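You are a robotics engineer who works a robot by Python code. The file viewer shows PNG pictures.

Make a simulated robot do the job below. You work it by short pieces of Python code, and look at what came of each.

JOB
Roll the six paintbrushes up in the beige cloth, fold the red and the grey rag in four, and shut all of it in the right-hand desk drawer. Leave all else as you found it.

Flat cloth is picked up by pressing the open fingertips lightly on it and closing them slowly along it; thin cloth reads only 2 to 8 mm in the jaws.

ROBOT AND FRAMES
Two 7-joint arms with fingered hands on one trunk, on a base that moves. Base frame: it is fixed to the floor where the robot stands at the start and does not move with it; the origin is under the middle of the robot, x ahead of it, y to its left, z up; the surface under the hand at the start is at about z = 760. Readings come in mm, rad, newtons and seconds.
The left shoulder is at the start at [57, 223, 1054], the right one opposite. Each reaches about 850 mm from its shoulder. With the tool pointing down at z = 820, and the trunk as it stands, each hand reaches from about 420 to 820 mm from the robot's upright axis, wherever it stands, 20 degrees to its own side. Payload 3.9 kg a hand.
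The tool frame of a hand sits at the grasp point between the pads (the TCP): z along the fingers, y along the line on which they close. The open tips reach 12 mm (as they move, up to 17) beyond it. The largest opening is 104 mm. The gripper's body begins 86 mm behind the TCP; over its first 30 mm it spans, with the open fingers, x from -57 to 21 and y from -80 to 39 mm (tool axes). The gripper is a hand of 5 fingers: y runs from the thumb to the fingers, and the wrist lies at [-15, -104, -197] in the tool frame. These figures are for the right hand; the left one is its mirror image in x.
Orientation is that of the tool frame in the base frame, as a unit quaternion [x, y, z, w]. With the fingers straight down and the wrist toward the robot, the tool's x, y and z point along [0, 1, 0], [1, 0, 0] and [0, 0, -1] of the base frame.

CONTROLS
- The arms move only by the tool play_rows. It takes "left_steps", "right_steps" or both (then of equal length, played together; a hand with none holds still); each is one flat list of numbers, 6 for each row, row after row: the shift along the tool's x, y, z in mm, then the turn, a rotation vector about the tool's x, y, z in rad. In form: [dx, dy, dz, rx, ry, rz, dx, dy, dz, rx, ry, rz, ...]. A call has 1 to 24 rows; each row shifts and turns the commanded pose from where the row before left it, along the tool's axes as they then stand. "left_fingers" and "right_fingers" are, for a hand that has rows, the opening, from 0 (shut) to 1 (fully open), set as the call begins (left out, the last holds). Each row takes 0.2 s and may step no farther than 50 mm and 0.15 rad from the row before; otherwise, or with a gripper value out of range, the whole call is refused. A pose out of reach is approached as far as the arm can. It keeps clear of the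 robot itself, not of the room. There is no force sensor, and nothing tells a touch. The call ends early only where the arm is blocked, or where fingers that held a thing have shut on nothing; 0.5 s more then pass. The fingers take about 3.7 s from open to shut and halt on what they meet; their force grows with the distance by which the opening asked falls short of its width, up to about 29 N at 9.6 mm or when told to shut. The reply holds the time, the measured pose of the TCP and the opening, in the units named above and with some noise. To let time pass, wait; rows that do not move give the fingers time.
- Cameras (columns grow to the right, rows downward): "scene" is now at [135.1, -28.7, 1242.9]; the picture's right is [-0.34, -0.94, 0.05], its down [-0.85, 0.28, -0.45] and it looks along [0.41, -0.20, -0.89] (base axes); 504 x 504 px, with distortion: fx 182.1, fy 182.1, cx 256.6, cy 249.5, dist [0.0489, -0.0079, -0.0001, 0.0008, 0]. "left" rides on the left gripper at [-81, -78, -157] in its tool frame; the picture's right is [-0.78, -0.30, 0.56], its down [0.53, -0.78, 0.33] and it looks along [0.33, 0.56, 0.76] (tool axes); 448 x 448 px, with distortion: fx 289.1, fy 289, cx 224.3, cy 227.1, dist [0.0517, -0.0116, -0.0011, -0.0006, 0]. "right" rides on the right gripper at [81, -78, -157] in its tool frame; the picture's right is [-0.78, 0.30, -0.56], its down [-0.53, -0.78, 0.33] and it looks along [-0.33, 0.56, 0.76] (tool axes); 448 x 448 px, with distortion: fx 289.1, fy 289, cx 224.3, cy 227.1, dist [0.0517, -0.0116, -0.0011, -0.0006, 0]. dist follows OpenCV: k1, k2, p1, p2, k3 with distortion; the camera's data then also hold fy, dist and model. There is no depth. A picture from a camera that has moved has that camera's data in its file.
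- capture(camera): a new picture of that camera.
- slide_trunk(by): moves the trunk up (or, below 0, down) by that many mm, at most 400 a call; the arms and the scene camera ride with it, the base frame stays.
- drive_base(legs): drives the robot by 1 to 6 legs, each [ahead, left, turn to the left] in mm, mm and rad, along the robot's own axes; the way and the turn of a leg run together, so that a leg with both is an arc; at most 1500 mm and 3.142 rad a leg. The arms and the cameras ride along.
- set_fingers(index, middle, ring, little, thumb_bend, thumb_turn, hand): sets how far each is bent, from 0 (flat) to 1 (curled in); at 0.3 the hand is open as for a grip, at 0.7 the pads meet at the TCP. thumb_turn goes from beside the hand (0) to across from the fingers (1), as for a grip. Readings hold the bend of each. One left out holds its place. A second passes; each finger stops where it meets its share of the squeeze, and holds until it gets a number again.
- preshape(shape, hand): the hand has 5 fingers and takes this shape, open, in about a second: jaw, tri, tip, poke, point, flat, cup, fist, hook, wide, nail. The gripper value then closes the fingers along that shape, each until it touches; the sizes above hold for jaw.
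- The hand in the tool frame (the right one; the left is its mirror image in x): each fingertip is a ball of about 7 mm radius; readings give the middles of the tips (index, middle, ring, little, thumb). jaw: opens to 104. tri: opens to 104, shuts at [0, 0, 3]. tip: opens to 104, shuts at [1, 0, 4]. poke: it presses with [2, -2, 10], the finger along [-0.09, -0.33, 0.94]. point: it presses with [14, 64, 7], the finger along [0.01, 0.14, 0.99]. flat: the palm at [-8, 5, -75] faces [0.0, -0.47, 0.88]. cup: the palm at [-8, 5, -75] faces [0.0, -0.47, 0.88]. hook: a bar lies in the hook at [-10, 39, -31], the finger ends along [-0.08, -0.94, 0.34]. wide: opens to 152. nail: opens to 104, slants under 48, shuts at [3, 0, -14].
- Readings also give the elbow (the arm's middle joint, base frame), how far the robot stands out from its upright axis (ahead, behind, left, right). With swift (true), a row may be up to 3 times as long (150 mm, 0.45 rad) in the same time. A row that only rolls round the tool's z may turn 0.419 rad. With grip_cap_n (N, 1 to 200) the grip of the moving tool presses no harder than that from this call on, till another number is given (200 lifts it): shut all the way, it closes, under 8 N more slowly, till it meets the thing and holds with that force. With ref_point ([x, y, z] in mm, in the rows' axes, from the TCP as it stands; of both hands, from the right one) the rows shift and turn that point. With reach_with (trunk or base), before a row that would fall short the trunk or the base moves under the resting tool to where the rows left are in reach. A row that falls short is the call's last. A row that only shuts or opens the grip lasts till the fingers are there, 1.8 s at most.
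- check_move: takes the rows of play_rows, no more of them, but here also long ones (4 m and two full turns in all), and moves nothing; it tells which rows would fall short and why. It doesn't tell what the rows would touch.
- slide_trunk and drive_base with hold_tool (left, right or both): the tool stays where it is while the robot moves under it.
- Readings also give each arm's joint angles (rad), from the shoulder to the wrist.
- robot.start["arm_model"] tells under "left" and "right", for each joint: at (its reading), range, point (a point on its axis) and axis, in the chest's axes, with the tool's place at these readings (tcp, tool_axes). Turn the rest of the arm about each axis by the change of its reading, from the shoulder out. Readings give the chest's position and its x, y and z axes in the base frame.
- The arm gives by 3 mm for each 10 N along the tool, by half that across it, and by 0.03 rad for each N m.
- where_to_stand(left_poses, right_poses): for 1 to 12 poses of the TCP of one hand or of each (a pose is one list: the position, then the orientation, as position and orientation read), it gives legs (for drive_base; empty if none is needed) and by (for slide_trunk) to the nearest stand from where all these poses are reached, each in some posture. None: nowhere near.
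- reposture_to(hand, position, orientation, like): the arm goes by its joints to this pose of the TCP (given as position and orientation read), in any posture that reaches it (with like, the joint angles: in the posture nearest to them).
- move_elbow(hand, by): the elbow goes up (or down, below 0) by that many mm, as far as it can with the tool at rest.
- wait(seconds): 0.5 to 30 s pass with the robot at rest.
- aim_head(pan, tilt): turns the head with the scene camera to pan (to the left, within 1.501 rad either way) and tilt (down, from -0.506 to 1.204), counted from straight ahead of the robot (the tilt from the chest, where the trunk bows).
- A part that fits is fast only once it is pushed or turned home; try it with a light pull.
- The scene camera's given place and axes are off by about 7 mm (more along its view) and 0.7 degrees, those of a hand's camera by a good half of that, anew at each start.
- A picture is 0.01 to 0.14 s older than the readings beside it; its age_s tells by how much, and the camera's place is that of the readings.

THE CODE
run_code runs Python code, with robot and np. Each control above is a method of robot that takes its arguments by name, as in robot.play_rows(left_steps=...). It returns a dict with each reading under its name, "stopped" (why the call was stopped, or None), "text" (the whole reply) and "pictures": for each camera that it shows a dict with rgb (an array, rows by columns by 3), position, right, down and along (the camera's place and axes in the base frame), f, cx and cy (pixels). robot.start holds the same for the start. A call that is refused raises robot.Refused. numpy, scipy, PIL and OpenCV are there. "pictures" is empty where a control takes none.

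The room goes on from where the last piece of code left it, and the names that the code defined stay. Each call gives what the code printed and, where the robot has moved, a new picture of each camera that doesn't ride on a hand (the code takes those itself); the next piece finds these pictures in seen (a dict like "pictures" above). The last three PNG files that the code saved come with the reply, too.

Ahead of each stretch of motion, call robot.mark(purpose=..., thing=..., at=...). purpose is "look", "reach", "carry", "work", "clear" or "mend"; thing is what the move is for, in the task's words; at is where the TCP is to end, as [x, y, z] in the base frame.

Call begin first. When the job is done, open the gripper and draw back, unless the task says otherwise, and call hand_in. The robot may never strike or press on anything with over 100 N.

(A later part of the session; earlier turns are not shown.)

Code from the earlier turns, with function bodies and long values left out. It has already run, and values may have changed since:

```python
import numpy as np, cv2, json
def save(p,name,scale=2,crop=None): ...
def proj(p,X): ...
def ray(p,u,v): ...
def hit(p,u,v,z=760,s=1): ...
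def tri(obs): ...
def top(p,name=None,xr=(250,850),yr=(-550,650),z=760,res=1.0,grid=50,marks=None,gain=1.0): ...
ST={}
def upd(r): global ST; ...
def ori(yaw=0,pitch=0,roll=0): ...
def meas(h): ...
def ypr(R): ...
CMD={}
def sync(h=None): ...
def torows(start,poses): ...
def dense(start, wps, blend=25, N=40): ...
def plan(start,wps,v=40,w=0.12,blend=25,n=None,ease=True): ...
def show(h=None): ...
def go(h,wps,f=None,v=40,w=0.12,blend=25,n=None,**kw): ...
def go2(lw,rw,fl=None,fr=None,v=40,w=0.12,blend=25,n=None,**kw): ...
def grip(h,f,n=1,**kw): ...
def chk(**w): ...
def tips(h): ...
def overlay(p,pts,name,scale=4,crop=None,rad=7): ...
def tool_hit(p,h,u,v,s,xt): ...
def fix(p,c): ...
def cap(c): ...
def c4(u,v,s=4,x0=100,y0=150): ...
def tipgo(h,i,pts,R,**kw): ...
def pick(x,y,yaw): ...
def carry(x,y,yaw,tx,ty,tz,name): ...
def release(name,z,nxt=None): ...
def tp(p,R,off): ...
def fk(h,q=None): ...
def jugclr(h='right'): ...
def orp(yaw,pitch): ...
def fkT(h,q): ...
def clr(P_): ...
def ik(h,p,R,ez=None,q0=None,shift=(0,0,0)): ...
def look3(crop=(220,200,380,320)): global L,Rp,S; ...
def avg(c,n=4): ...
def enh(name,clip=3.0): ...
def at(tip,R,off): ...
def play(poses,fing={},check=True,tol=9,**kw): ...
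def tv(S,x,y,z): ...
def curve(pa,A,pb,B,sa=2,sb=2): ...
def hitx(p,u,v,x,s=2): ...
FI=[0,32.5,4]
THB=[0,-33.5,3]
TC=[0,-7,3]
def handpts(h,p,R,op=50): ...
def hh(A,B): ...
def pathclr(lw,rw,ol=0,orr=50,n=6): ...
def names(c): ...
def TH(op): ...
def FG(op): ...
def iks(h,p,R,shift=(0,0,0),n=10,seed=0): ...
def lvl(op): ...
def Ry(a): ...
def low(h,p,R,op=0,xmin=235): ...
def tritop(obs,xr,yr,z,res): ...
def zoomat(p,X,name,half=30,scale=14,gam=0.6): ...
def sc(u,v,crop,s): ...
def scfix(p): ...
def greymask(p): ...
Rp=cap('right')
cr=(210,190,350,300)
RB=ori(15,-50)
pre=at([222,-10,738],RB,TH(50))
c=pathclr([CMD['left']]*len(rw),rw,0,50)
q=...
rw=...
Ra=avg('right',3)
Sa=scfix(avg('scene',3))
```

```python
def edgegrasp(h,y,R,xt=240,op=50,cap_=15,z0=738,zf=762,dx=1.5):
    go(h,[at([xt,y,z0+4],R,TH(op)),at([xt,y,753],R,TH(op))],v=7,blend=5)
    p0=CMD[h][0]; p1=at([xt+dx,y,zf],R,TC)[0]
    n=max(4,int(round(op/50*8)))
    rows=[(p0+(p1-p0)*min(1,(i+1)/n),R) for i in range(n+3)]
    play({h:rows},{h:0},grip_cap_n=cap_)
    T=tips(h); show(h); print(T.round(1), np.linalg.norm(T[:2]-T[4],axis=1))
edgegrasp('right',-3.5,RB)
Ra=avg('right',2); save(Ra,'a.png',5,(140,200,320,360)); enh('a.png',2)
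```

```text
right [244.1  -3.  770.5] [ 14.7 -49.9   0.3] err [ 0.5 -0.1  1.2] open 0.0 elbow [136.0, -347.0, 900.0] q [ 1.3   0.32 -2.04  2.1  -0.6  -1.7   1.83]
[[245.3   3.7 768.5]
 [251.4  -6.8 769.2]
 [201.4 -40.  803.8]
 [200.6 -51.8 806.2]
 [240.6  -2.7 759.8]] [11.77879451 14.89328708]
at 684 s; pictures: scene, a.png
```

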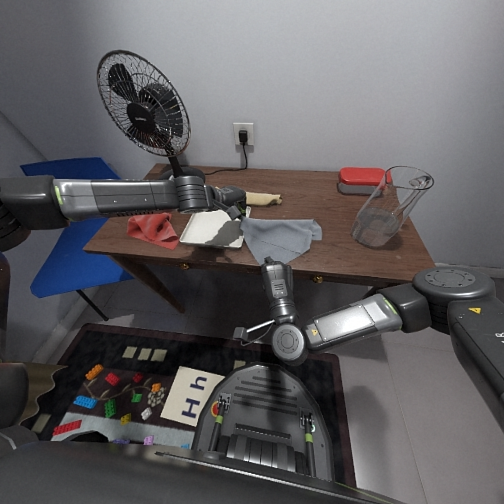

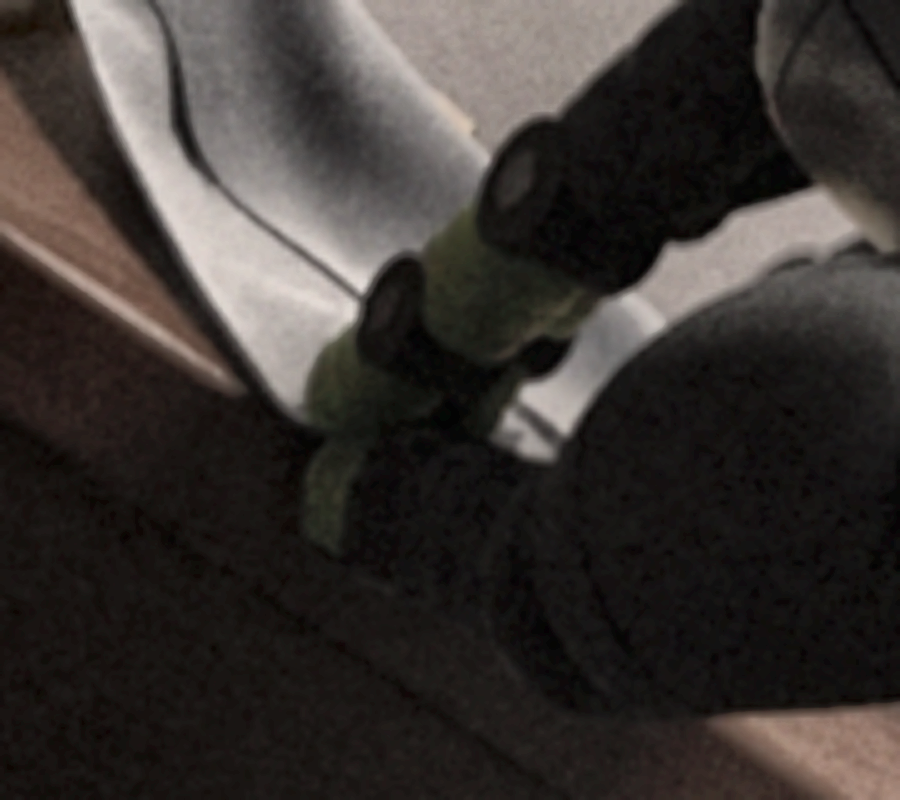

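```python
robot.mark(purpose='work',thing='grey rag',at=[250,-60,1020])
lw=[(np.array([412,97,822.]),ori(-27,-14)),(np.array([425,80,865.]),ori(-35,-14))]
rw=[(np.array([246,-4,790.]),ori(15,-48)),(np.array([250,-18,850.]),ori(18,-42))]
c=pathclr(lw,rw,0,0); print(c); assert min(c)>20
go2(lw,rw,v=[6,12],w=0.1,blend=10)
T=tips('right'); show(); print(np.linalg.norm(T[:2]-T[4],axis=1))
cr=(200,150,360,300); look3(cr); save(Rp,'b.png',4,(110,170,330,390)); enh('b.png',2)
```

```text
[111, 109, 106, 104, 101, 100, 99, 99, 98, 98]
left [425.   79.7 865.8] [-34.7 -14.2  -0.1] err [ 0.  -0.3  0.8] open 0.0 elbow [104.0, 387.0, 1105.0] q [ 2.02  0.72 -2.01  1.66  1.3  -0.47  0.58]
right [250.5 -18.4 850.8] [ 17.8 -42.2   0.2] err [ 0.5 -0.4  0.8] open 0.0 elbow [149.0, -382.0, 964.0] q [ 1.5   0.44 -1.85  2.33 -0.23 -1.62  1.7 ]
[11.80423653 14.88724286]
at 687 s; pictures: scene, a.png, c.png, b.png
```

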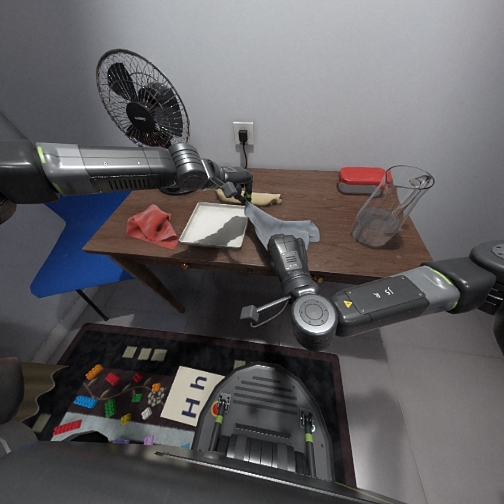

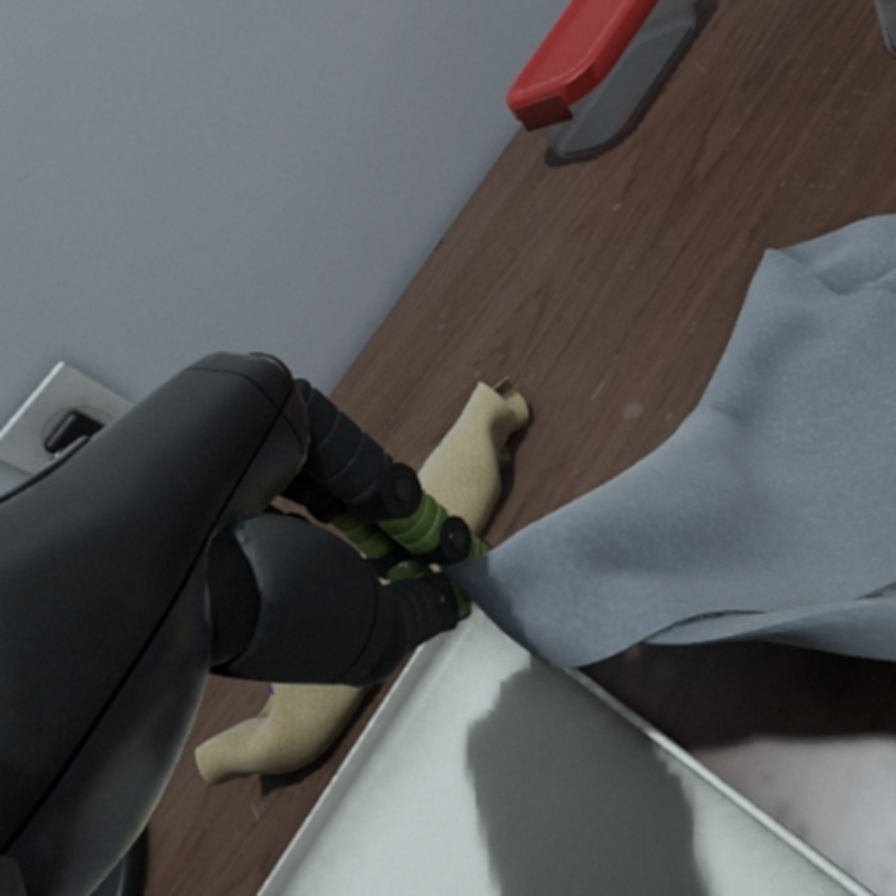

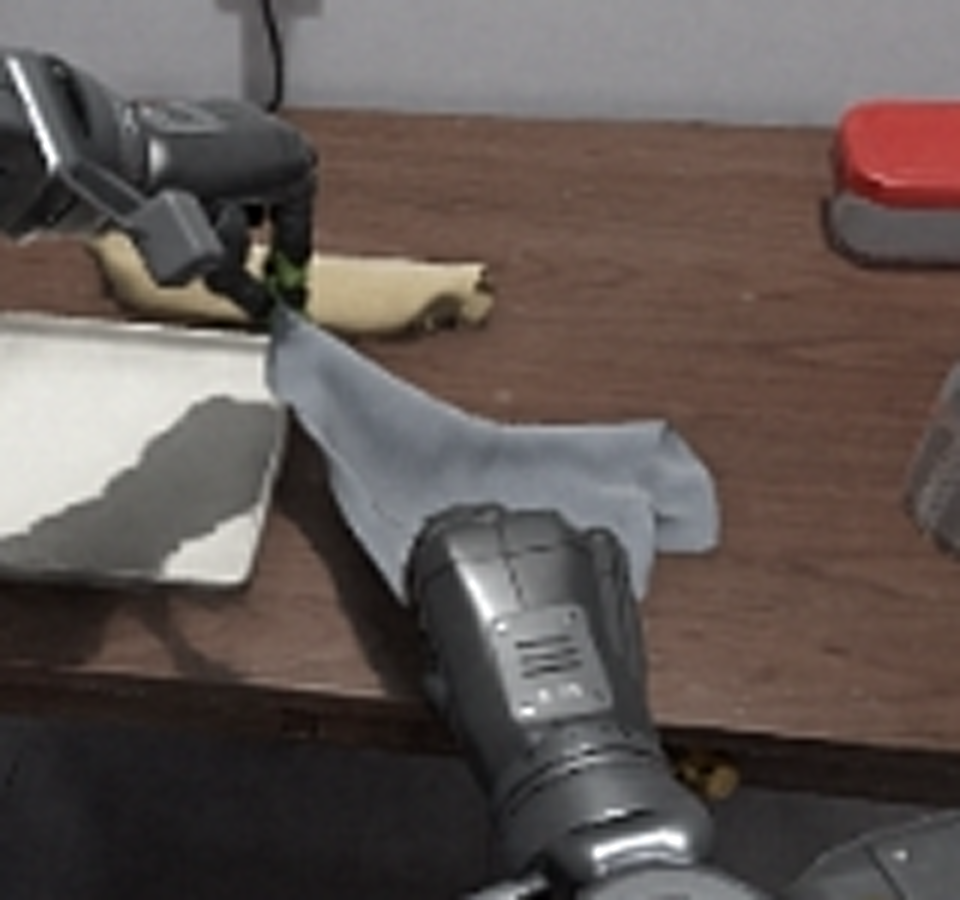

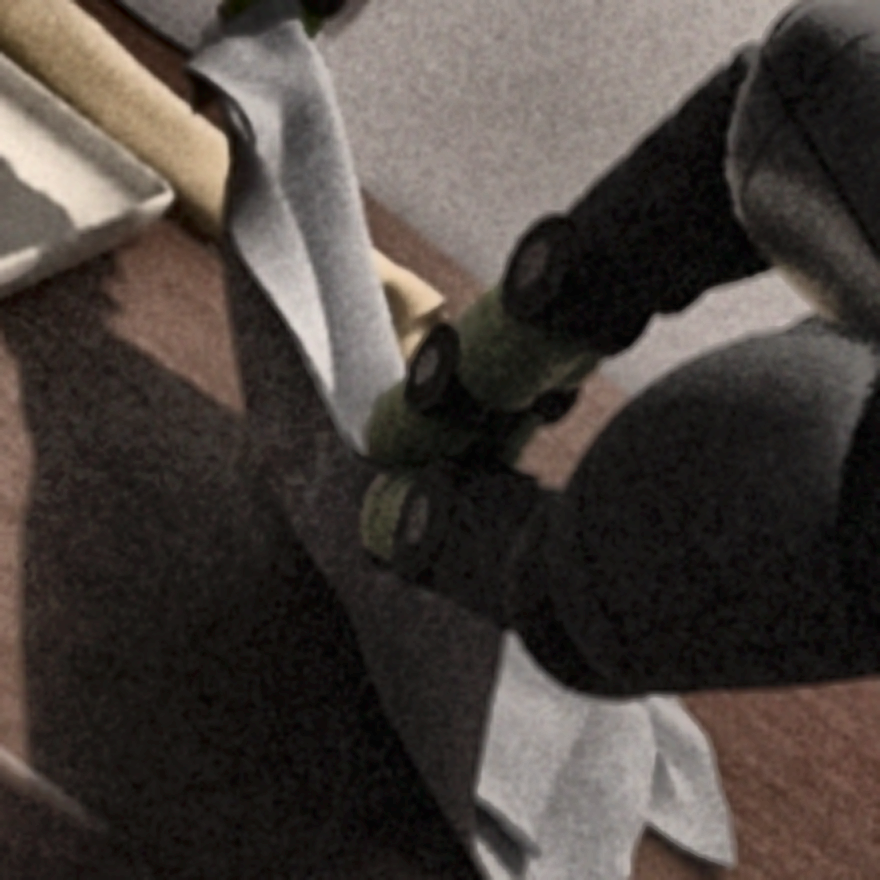

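```python
RLh=ori(-55,-12); RRh=ori(30,-35,20)
lw=[(np.array([455,20,940.]),ori(-45,-13)),(np.array([472,-50,1030.]),RLh)]
rw=[(np.array([256,-40,935.]),ori(25,-38,10)),(np.array([260,-55,1028.]),RRh)]
c=pathclr(lw,rw,0,0); print(c); assert min(c)>20
for h,w in (('left',lw),('right',rw)):
    q=None
    for p,R in w:
        q,e,P_=ik(h,p,R,q0=q); print(h,p,round(e,1),clr(P_),q.round(2))
go2(lw,rw,v=18,w=0.1,blend=25)
T=tips('right'); show(); print(np.linalg.norm(T[:2]-T[4],axis=1))
```

```text
[97, 96, 95, 94, 94, 91, 89, 88, 86, 85]
left [455.  20. 940.] 0.0 333 [ 1.99  0.55 -1.74  1.39  1.73 -0.69  0.05]
left [ 472.  -50. 1030.] 0.0 311 [ 2.03  0.27 -1.55  0.97  1.96 -0.97 -0.28]
right [256. -40. 935.] 0.0 202 [ 1.76  0.76 -1.66  2.45  0.18 -1.11  1.66]
right [ 260.  -55. 1028.] 0.0 207 [ 2.04  0.94 -1.6   2.32  0.78 -0.64  1.42]
left [ 469.8  -52.8 1030.7] [-55.3 -11.9  -0.4] err [-2.2 -2.8  0.7] open 0.0 elbow [161.0, 252.0, 1136.0] q [ 2.04  0.27 -1.6   0.96  2.02 -0.94 -0.32]
right [ 261.6  -57.4 1030. ] [ 29.8 -35.2  20.4] err [ 1.6 -2.4  2. ] open 0.0 elbow [56.0, -514.0, 1102.0] q [ 2.03  0.94 -1.62  2.31  0.74 -0.62  1.44]
[11.81736011 14.88119619]
at 690 s; pictures: scene
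```

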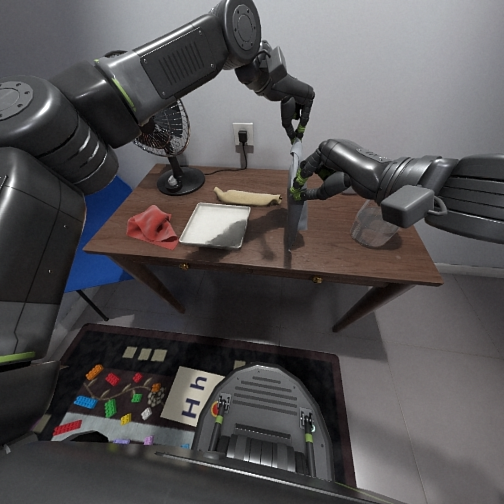

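```python
cr=(200,110,380,300); look3(cr); enh('b.png',2); enh('c.png',2)
```

```text
at 692 s; pictures: a.png, b.png, c.png
```

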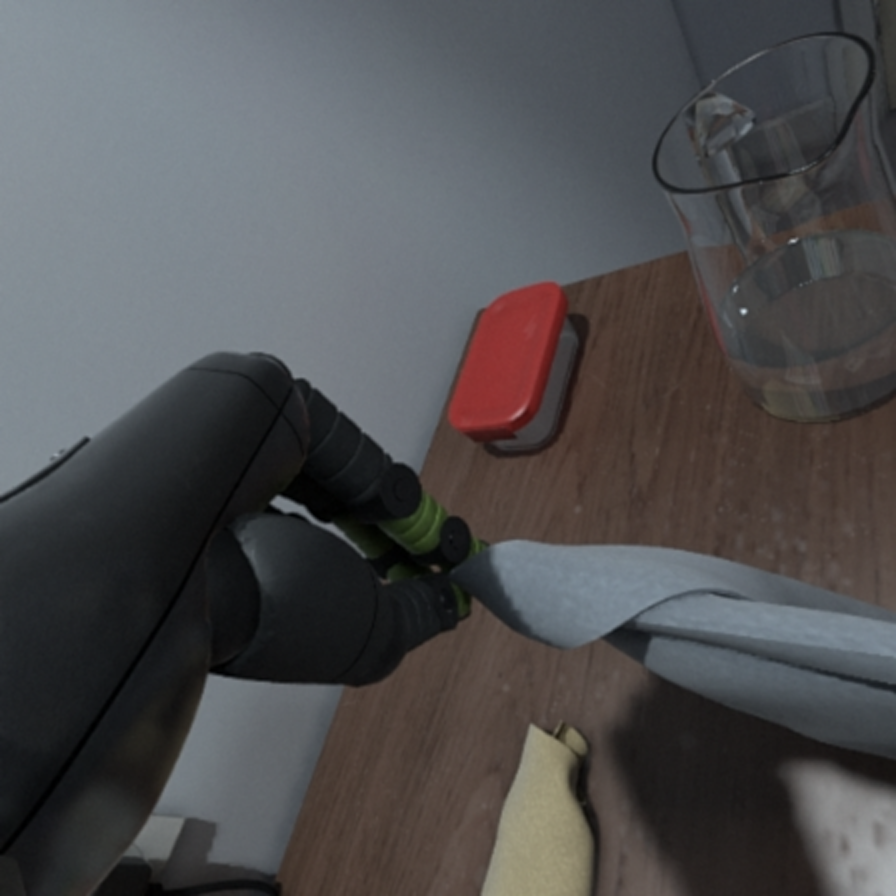

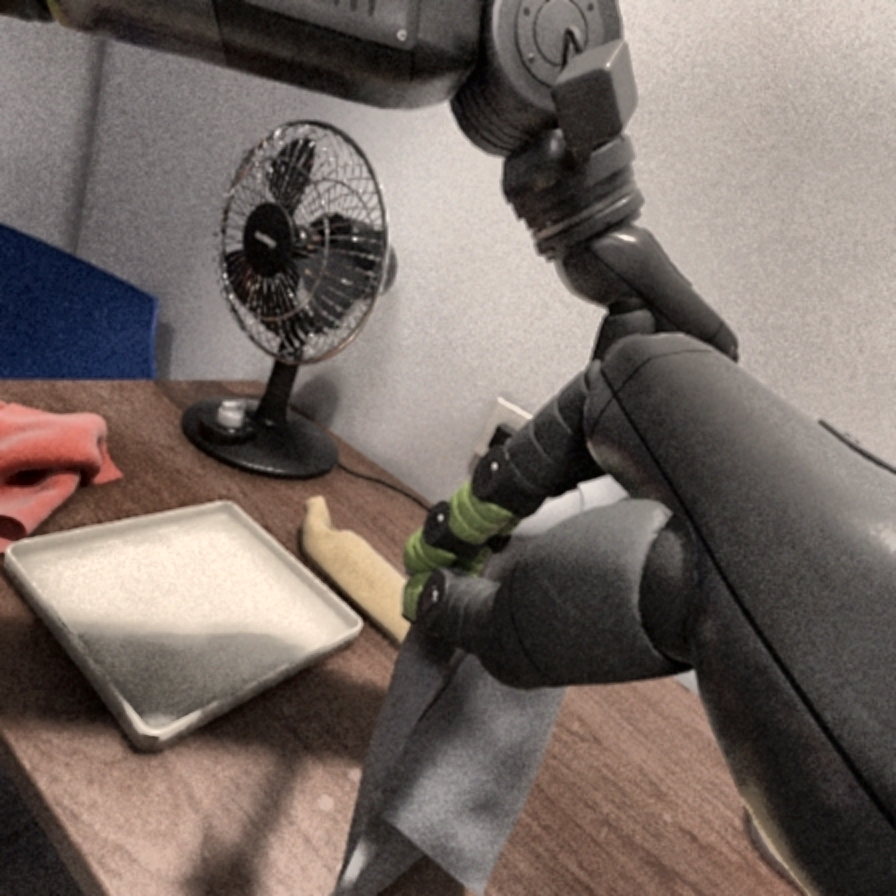

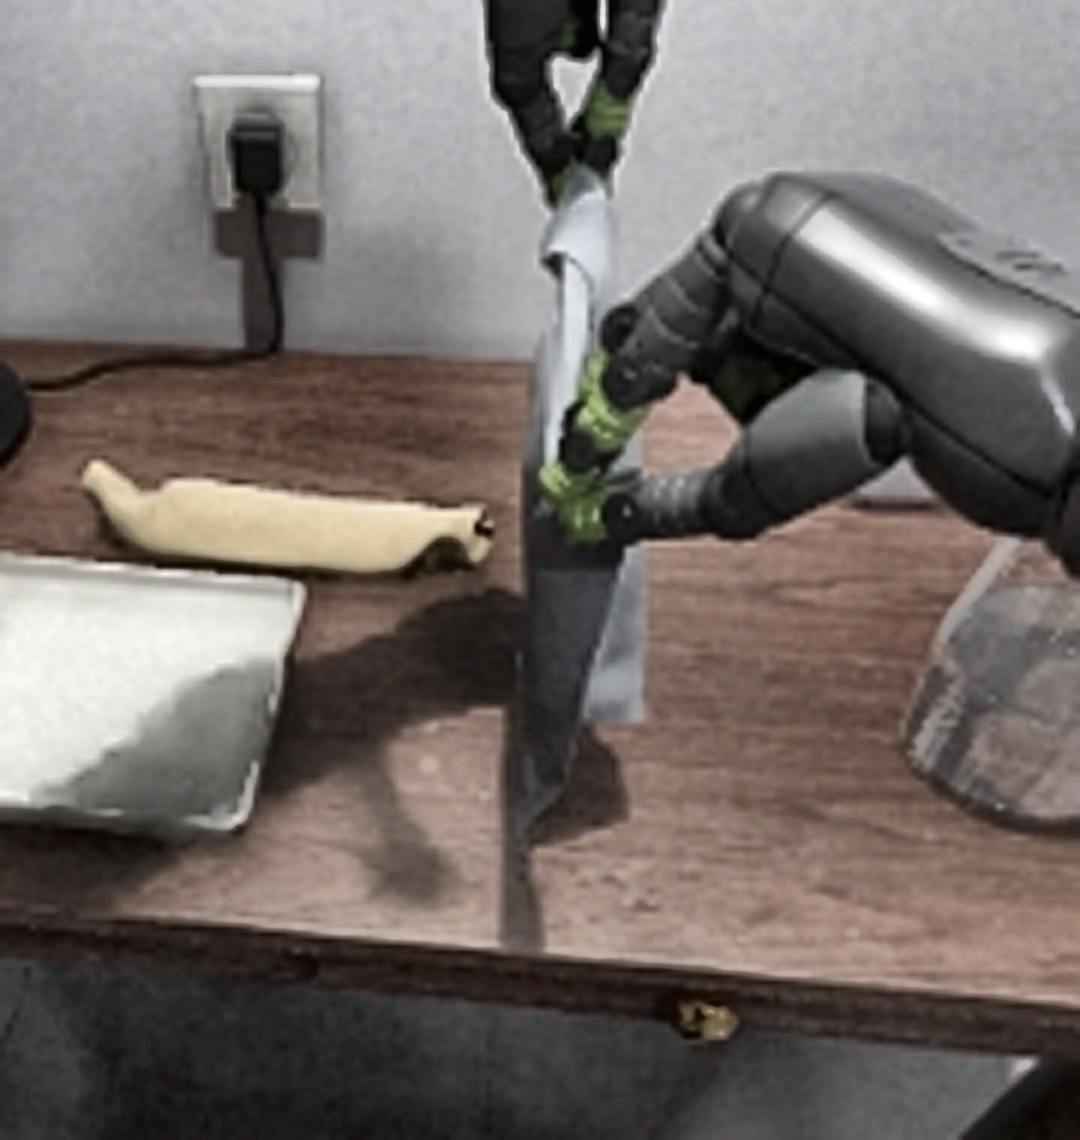

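```python
lw=[(np.array([462,-45,1030.]),ori(-40,-10)),(np.array([452,-10,1030.]),ori(-15,-5,0))]
for yaw,pit,rol in [(-15,-5,0),(10,0,0),(10,10,0),(25,10,0),(0,0,-30),(-30,0,30),(-30,20,0)]:
    R=ori(yaw,pit,rol); p=np.array([452,-10,1030.])
    print(yaw,pit,rol,hh(handpts('left',p,R,0),handpts('right',*CMD['right'],0)),round(ik('left',p,R)[1],1))
La=avg('left',3); save(La,'a.png',4,(200,230,448,400)); enh('a.png',3)
Sa=avg('scene',5); save(Sa,'b.png',14,(275,125,325,255)); enh('b.png',3)
```

```text
-15 -5 0 (77, [343.0, -65.0, 1180.0], [255.0, -117.0, 1110.0]) 0.0
10 0 0 (103, [404.0, -15.0, 1120.0], [303.0, -93.0, 1069.0]) 0.0
10 10 0 (117, [422.0, -13.0, 1108.0], [303.0, -93.0, 1069.0]) 0.0
25 10 0 (115, [423.0, -21.0, 1108.0], [303.0, -93.0, 1069.0]) 0.0
0 0 -30 (129, [413.0, 18.0, 1076.0], [293.0, -82.0, 1073.0]) 0.0
-30 0 30 (8, [310.0, -100.0, 1125.0], [283.0, -114.0, 1089.0]) 0.0
-30 20 0 (126, [395.0, -70.0, 1204.0], [266.0, -130.0, 1105.0]) 0.4
at 697 s; pictures: a.png, b.png
```

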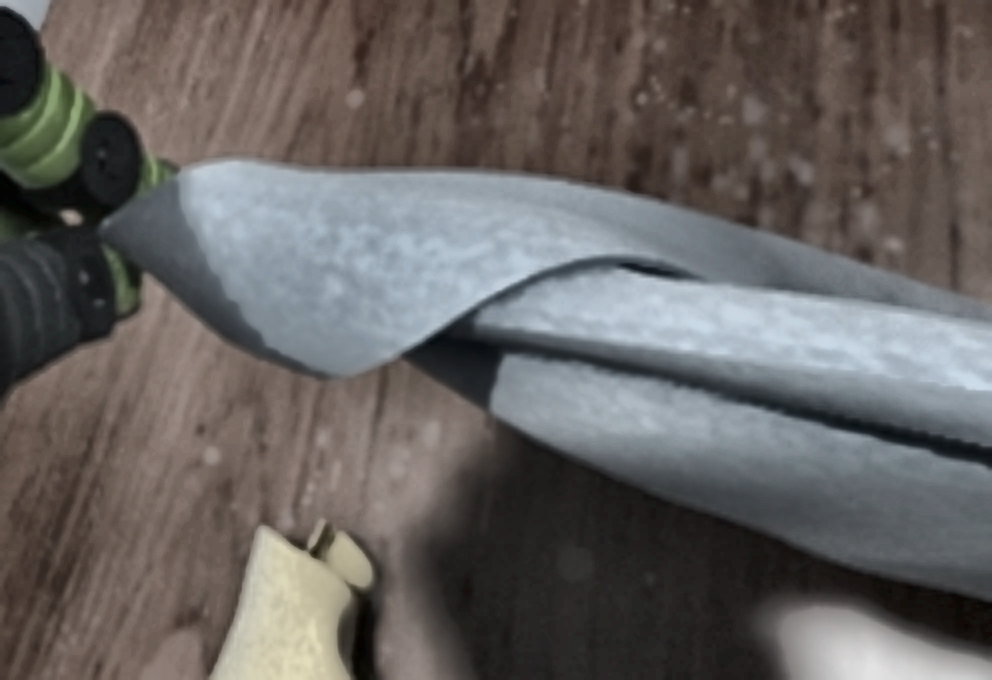

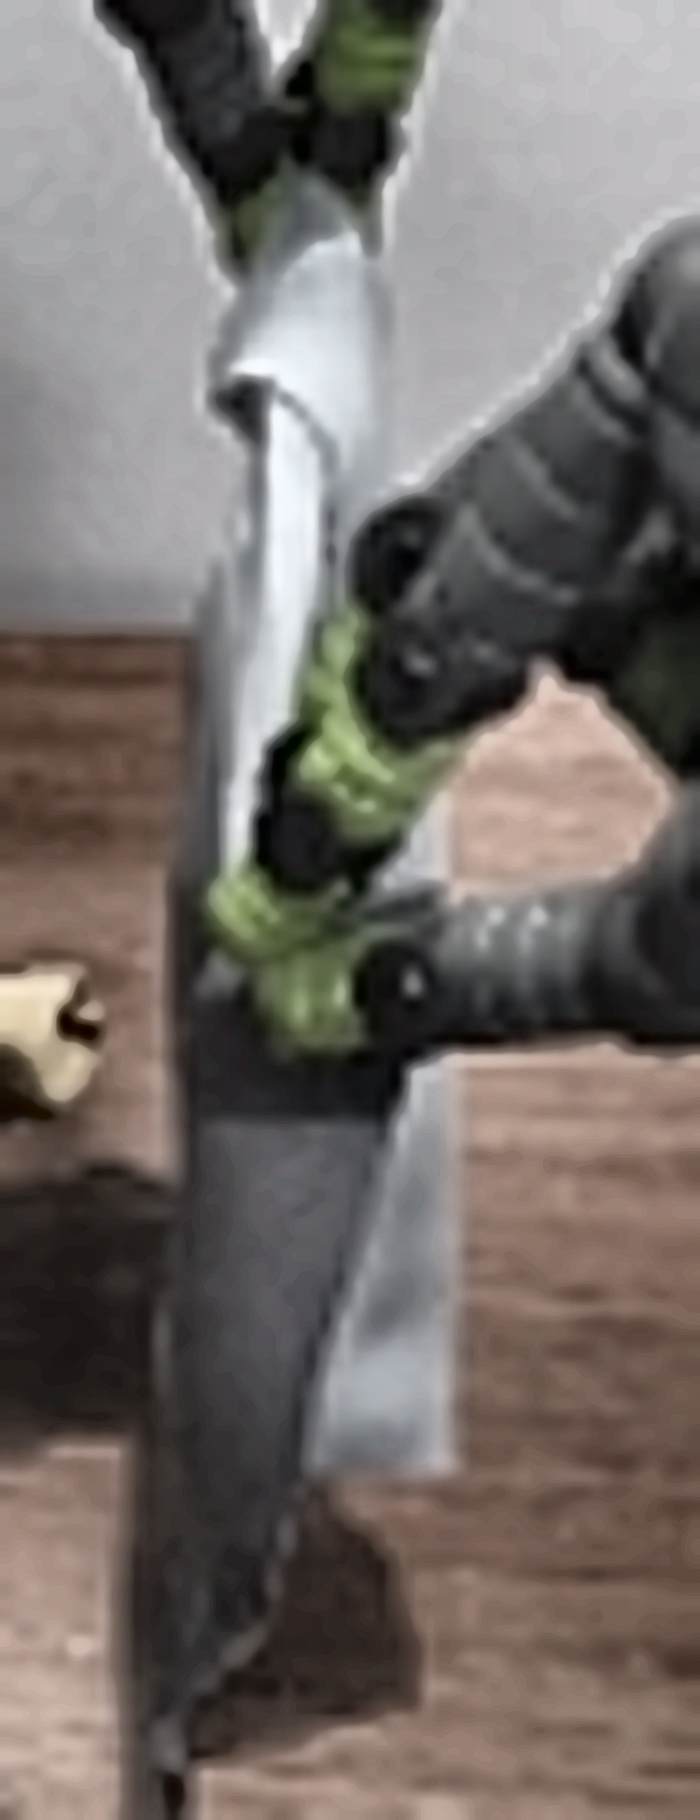

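```python
lw=[(np.array([458,-40,1030.]),ori(-40,-8)),(np.array([432,-5,1030.]),ori(-5,0)),(np.array([425,15,1030.]),ori(25,4))]
c=pathclr(lw,[CMD['right']]*3,0,0); print(c); assert min(c)>20
robot.mark(purpose='mend',thing='grey rag',at=[425,15,1030])
go('left',lw,v=12,w=0.14,blend=12)
show(); T=tips('right'); print(np.linalg.norm(T[:2]-T[4],axis=1), ST['left_fingertips'])
cr=(200,110,380,300); look3(cr); enh('b.png',2); enh('c.png',2)
```

```text
[82, 79, 77, 75, 73, 72, 72, 73, 75, 79, 84, 91, 96, 97, 98]
left [ 424.3   14.  1030.3] [25.   3.9 -0.2] err [-0.7 -1.   0.3] open 0.0 elbow [120.0, 207.0, 1234.0] q [ 2.4   0.12 -2.08  1.16  1.76 -1.36  1.36]
right [ 260.4  -56.7 1029.6] [ 30.  -35.1  20.3] err [ 0.4 -1.7  1.6] open 0.0 elbow [56.0, -514.0, 1102.0] q [ 2.03  0.94 -1.62  2.31  0.75 -0.62  1.44]
[11.74734012 15.14760707] [[-9.5, -1.9, 1.7], [9.6, -2.5, 3.5], [25.1, -4.5, -66.5], [36.7, -6.6, -70.7], [2.5, -7.1, 2.9]]
at 701 s; pictures: scene, a.png, b.png, c.png
```

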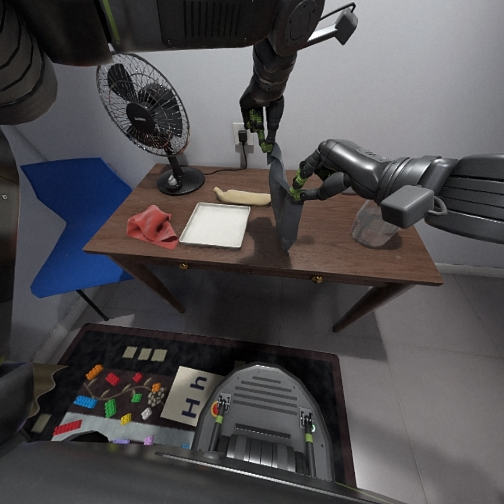

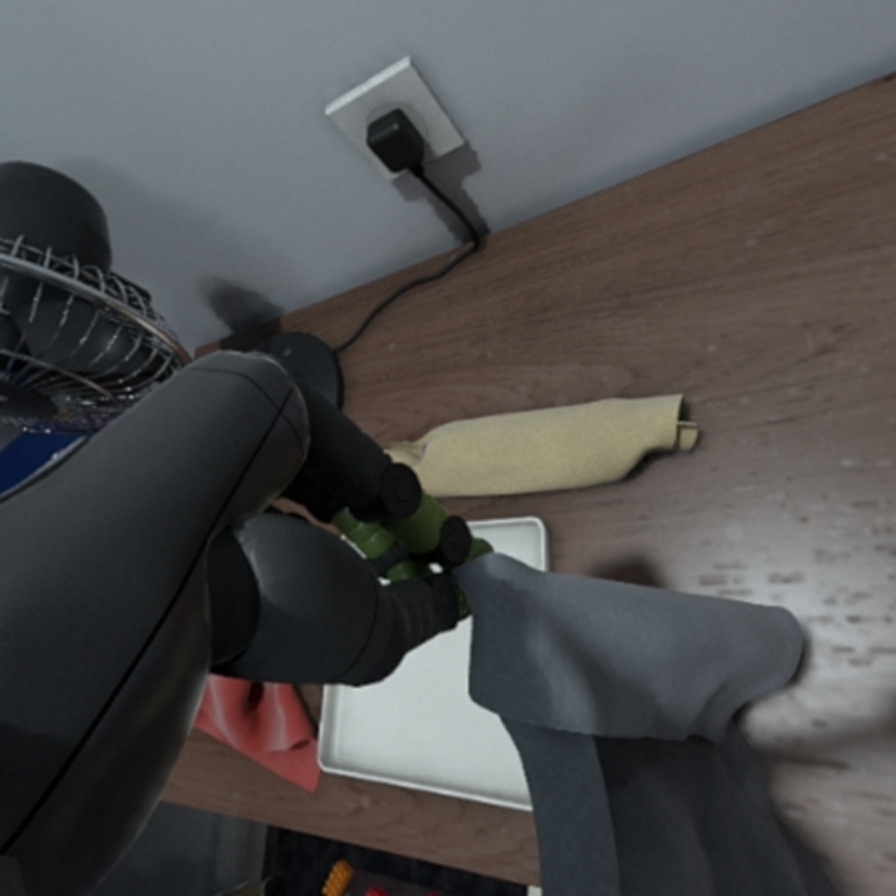

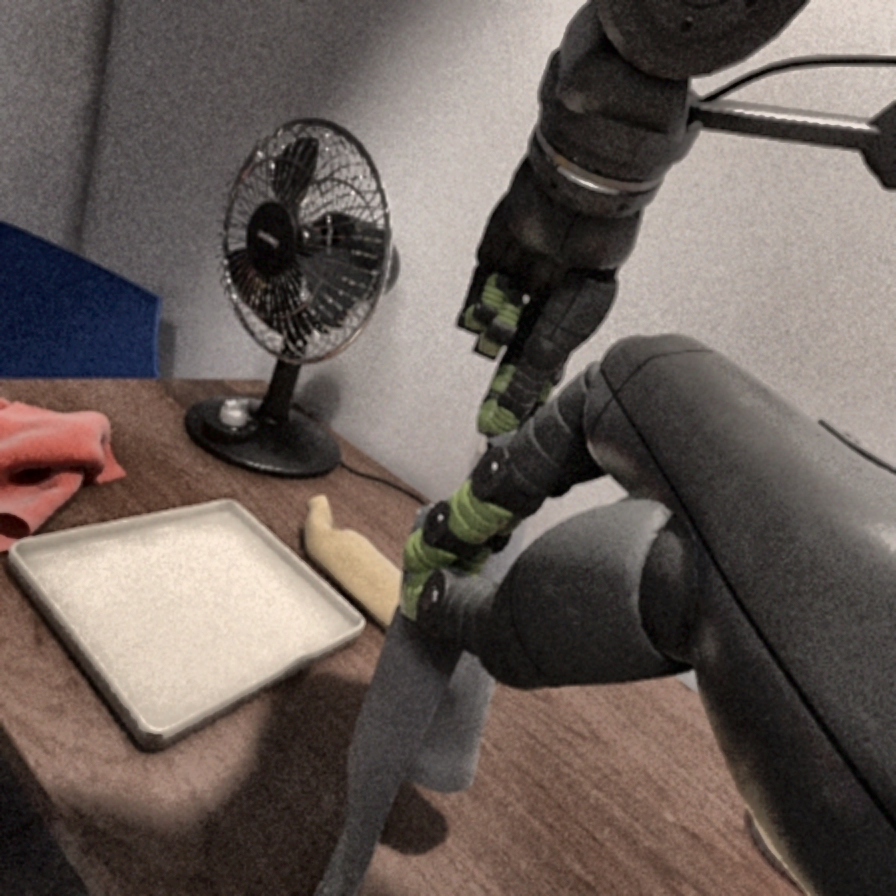

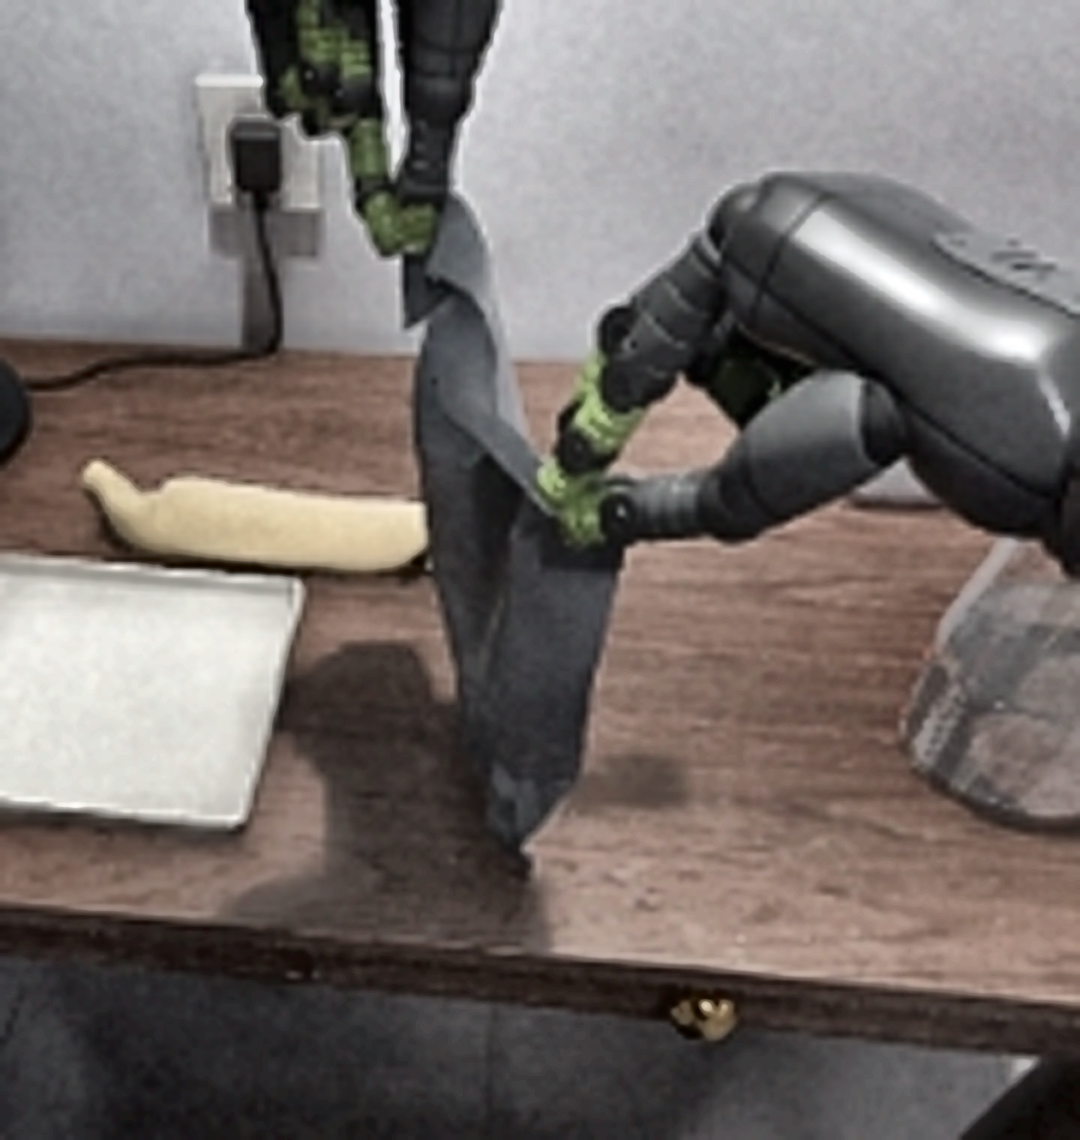

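```python
Sa=scfix(avg('scene',5)); save(Sa,'a.png',12,(260,180,320,270)); enh('a.png',3)
Ra=avg('right',3); save(Ra,'b.png',5,(120,280,280,448)); enh('b.png',3)
def raysph(p,u,v,c,r):
    d=ray(p,u,v); o=p['position']-c; b=d@o; D_=b*b-(o@o-r*r)
    return [(p['position']+(-b+s*np.sqrt(max(D_,0)))*d).round() for s in (-1,1)], round(float(np.sqrt(o@o-b*b)))
Pr=tips('right')[[1,4]].mean(0); print(Pr)
for r_ in (215,235,255): print(raysph(Sa,*sc(524,872,cr,6),Pr,r_))
print(tri([(Sa,*sc(524,872,cr,6),1),(Ra,325,895,2)]))
```

```text
[ 260.9   -57.6  1022.95]
([array([  61.,  -39., 1100.]), array([265., -65., 808.])], 120)
([array([  48.,  -38., 1119.]), array([278., -66., 789.])], 120)
([array([  34.,  -36., 1138.]), array([291., -68., 770.])], 120)
(array([287.31785022, -61.0271974 , 801.77710337]), [15.75801602976898, 15.758016029768934])
at 707 s; pictures: a.png, b.png
```

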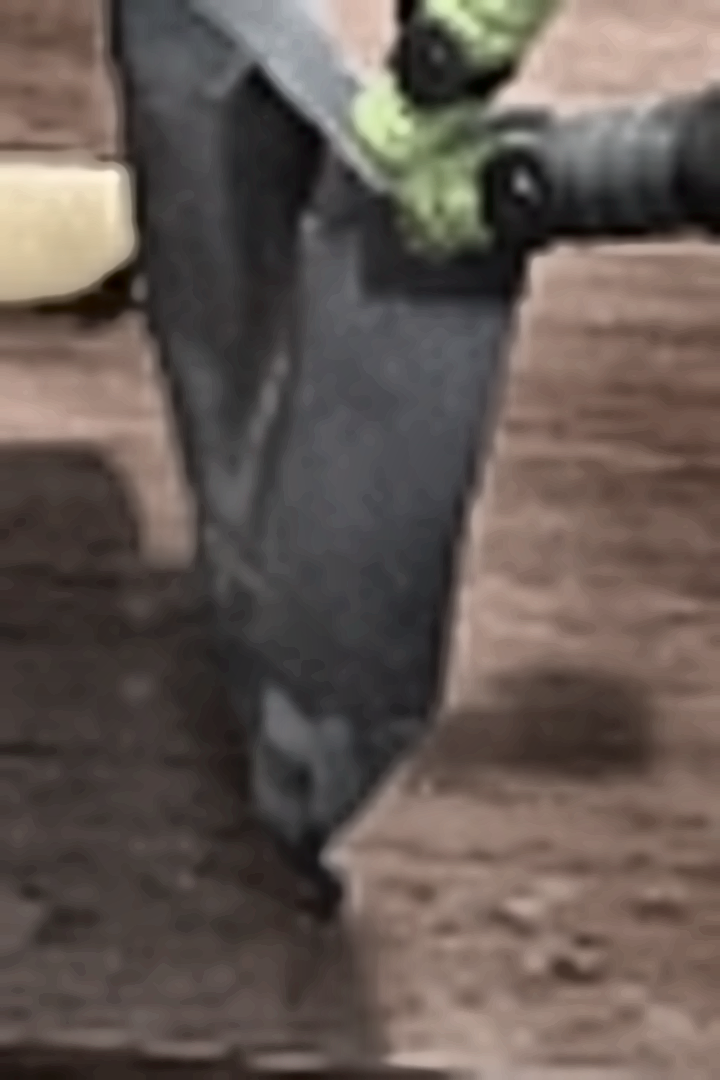

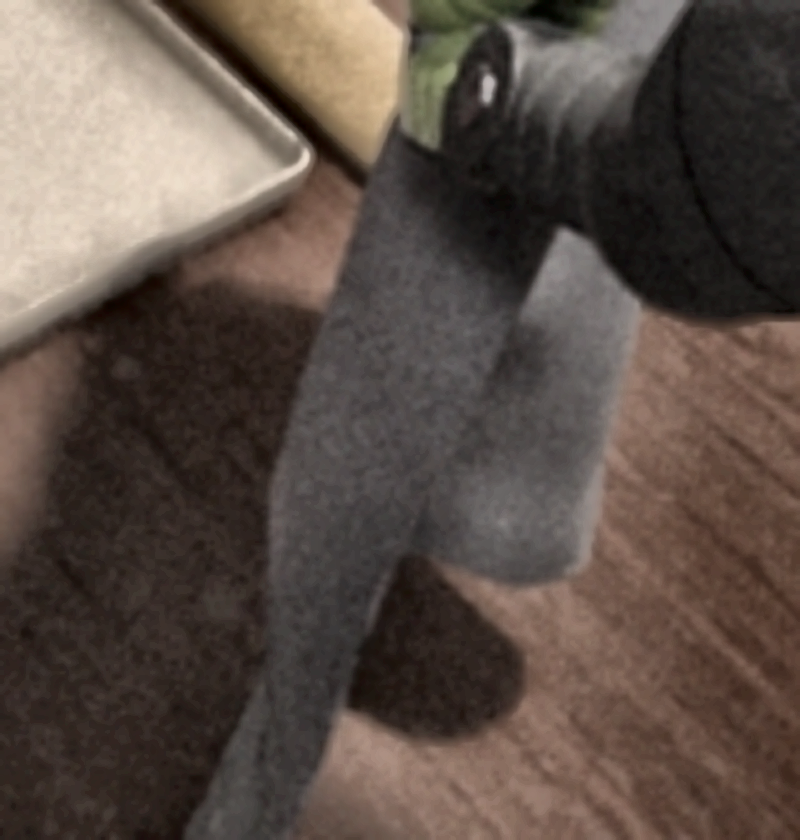

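```python
robot.mark(purpose='mend',thing='grey rag',at=[330,-135,895])
r=upd(robot.drive_base(legs=[[-38,0,0]])); print(r['stopped'], ST['robot x, y, heading']); sync(); show()
rw=[(np.array([205,-25,1025.]),ori(38,-28,18)),(np.array([200,-12,975.]),ori(40,-25,15)),(np.array([255,-65,940.]),ori(40,-22,12)),(np.array([315,-120,905.]),ori(40,-18,8))]
lw=[(np.array([378,22,1028.]),ori(0,0)),(np.array([375,25,985.]),ori(-20,-4)),(np.array([420,5,950.]),ori(-30,-8)),(np.array([470,-30,915.]),ori(-35,-12))]
c=pathclr(lw,rw,0,0); print(c); assert min(c)>20
for h,w in (('left',lw),('right',rw)):
    q=None
    for p,R in w:
        q,e,P_=ik(h,p,R,q0=q); print(h,p,round(e,1),clr(P_),q.round(2))
go2(lw[:2],rw[:2],v=14,w=0.1,blend=15)
cr=(200,130,380,310); look3(cr); enh('b.png',2); enh('c.png',2)
```

```text
None [-248.1, -39.4, 0.001]
left [ 386.6   14.2 1030.1] [24.8  4.   0. ] err [0. 0. 0.] open 0.0 elbow [82.0, 206.0, 1234.0] q [ 2.4   0.12 -2.08  1.15  1.76 -1.36  1.35]
right [ 222.6  -56.9 1029.2] [ 30.  -35.1  20.4] err [0. 0. 0.] open 0.0 elbow [18.0, -514.0, 1102.0] q [ 2.03  0.94 -1.62  2.31  0.75 -0.62  1.44]
[95, 92, 83, 73, 64, 60, 57, 54, 51, 49, 49, 49, 51, 54, 58, 60, 62, 64, 67, 71]
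left [ 378.   22. 1028.] 0.0 330 [ 2.42  0.31 -2.02  1.39  1.67 -1.14  1.06]
left [375.  25. 985.] 0.0 333 [ 2.33  0.46 -1.99  1.55  1.59 -0.9   0.8 ]
left [420.   5. 950.] 0.0 305 [ 2.17  0.42 -1.95  1.39  1.61 -0.73  0.53]
left [470. -30. 915.] 0.0 266 [ 2.    0.29 -1.88  1.12  1.67 -0.62  0.28]
right [ 205.  -25. 1025.] 0.0 252 [ 2.16  0.83 -1.67  2.24  1.08 -0.6   1.23]
right [200. -12. 975.] 0.0 246 [ 2.06  0.76 -1.69  2.26  0.93 -0.65  1.29]
right [255. -65. 940.] 0.0 173 [ 2.07  0.84 -1.83  2.11  1.1  -0.51  0.98]
right [ 315. -120.  905.] 0.0 97 [ 2.03  0.86 -1.89  1.9   1.4  -0.47  0.54]
at 713 s; pictures: scene, a.png, b.png, c.png
```

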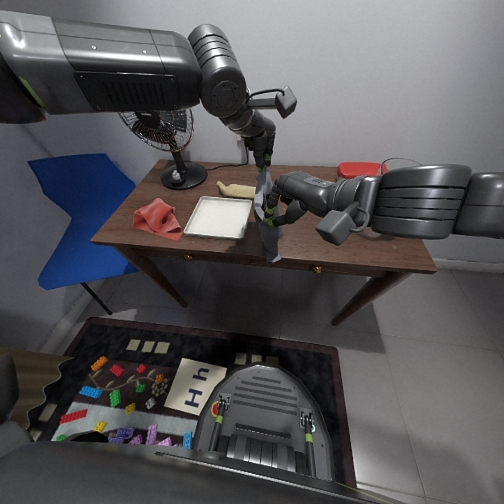

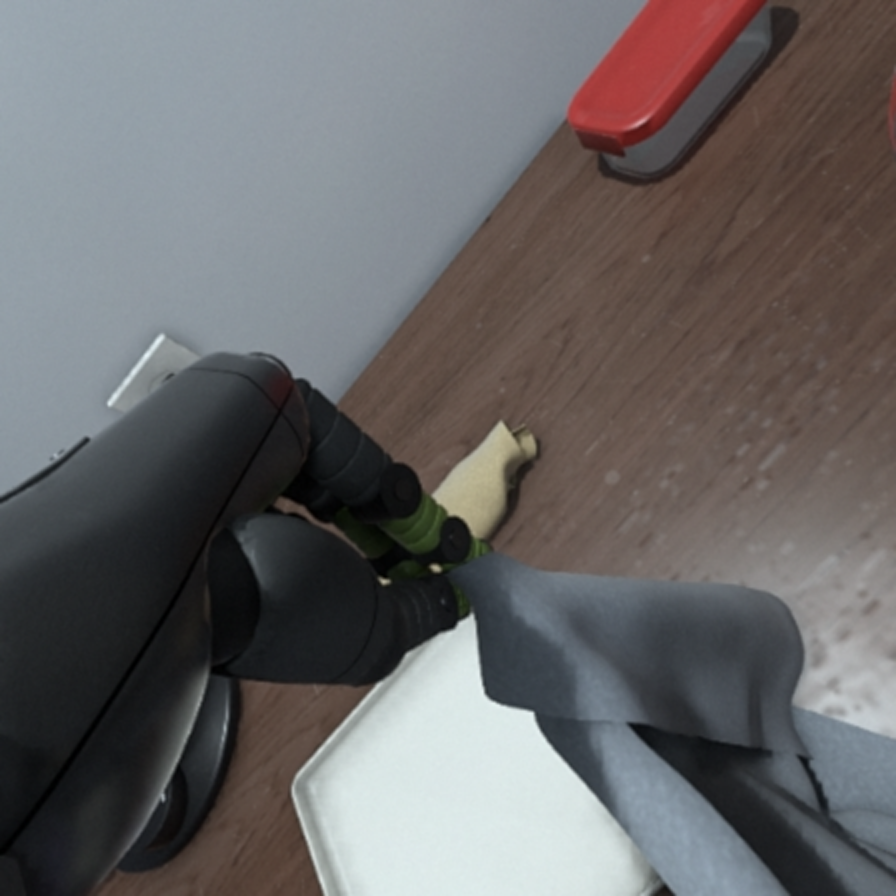

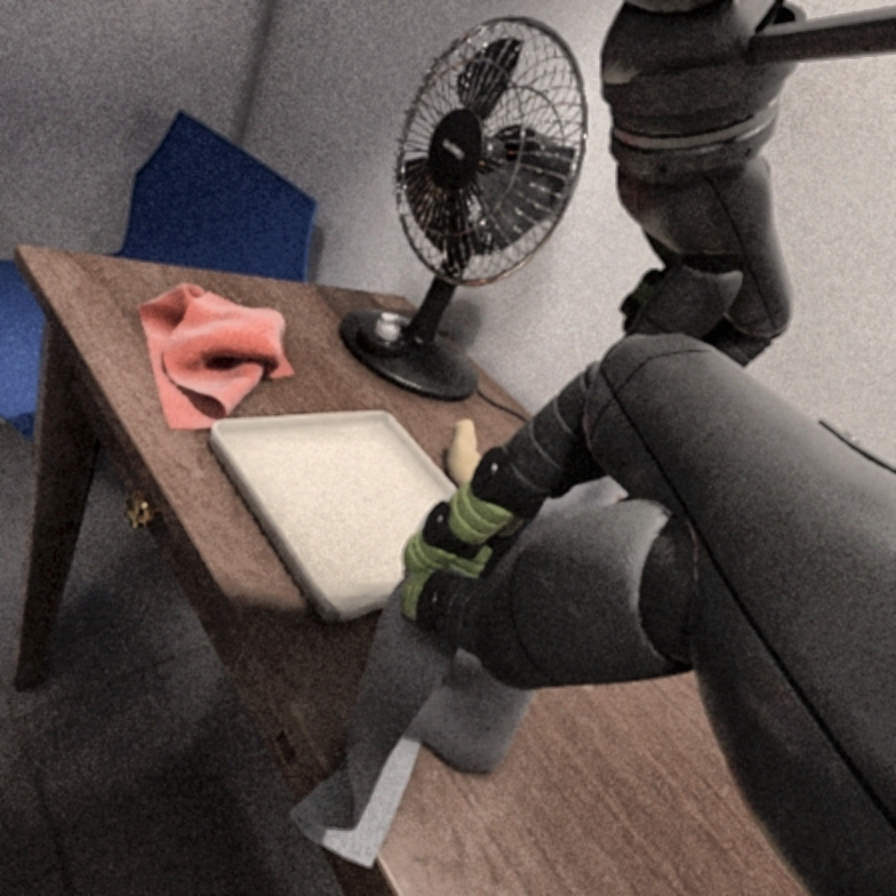

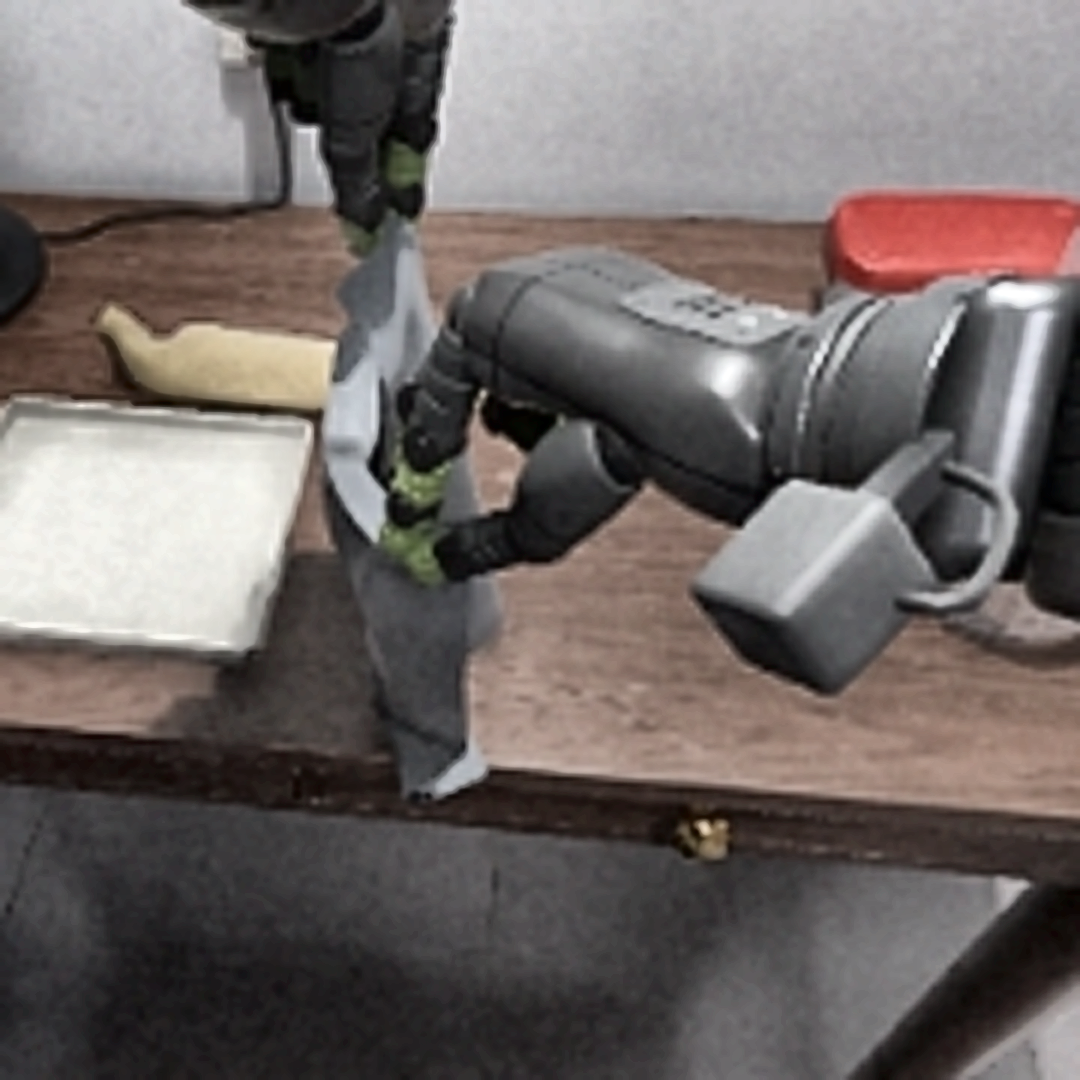

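```python
Sa=scfix(avg('scene',6)); save(Sa,'a.png',20,(250,225,295,272)); enh('a.png',3)
Ra=avg('right',4); save(Ra,'b.png',7,(130,310,280,448)); enh('b.png',3)
print('tip',tri([(Sa,*sc(488,772,cr,6),1),(Ra,373,866,2)]))
print('fold',tri([(Sa,*sc(403,797,cr,6),1),(Ra,291,817,2)]))
print(tips('right')[[1,4]].mean(0))
```

```text
tip (array([243.55047985, -48.40240597, 764.08397143]), [2.071896559101468, 2.0718965591014555])
fold (array([210.87814235,  -7.88081683, 780.79407335]), [0.6315725797582978, 0.6315725797582353])
[199.6  -11.6  968.75]
at 714 s; pictures: a.png, b.png
```

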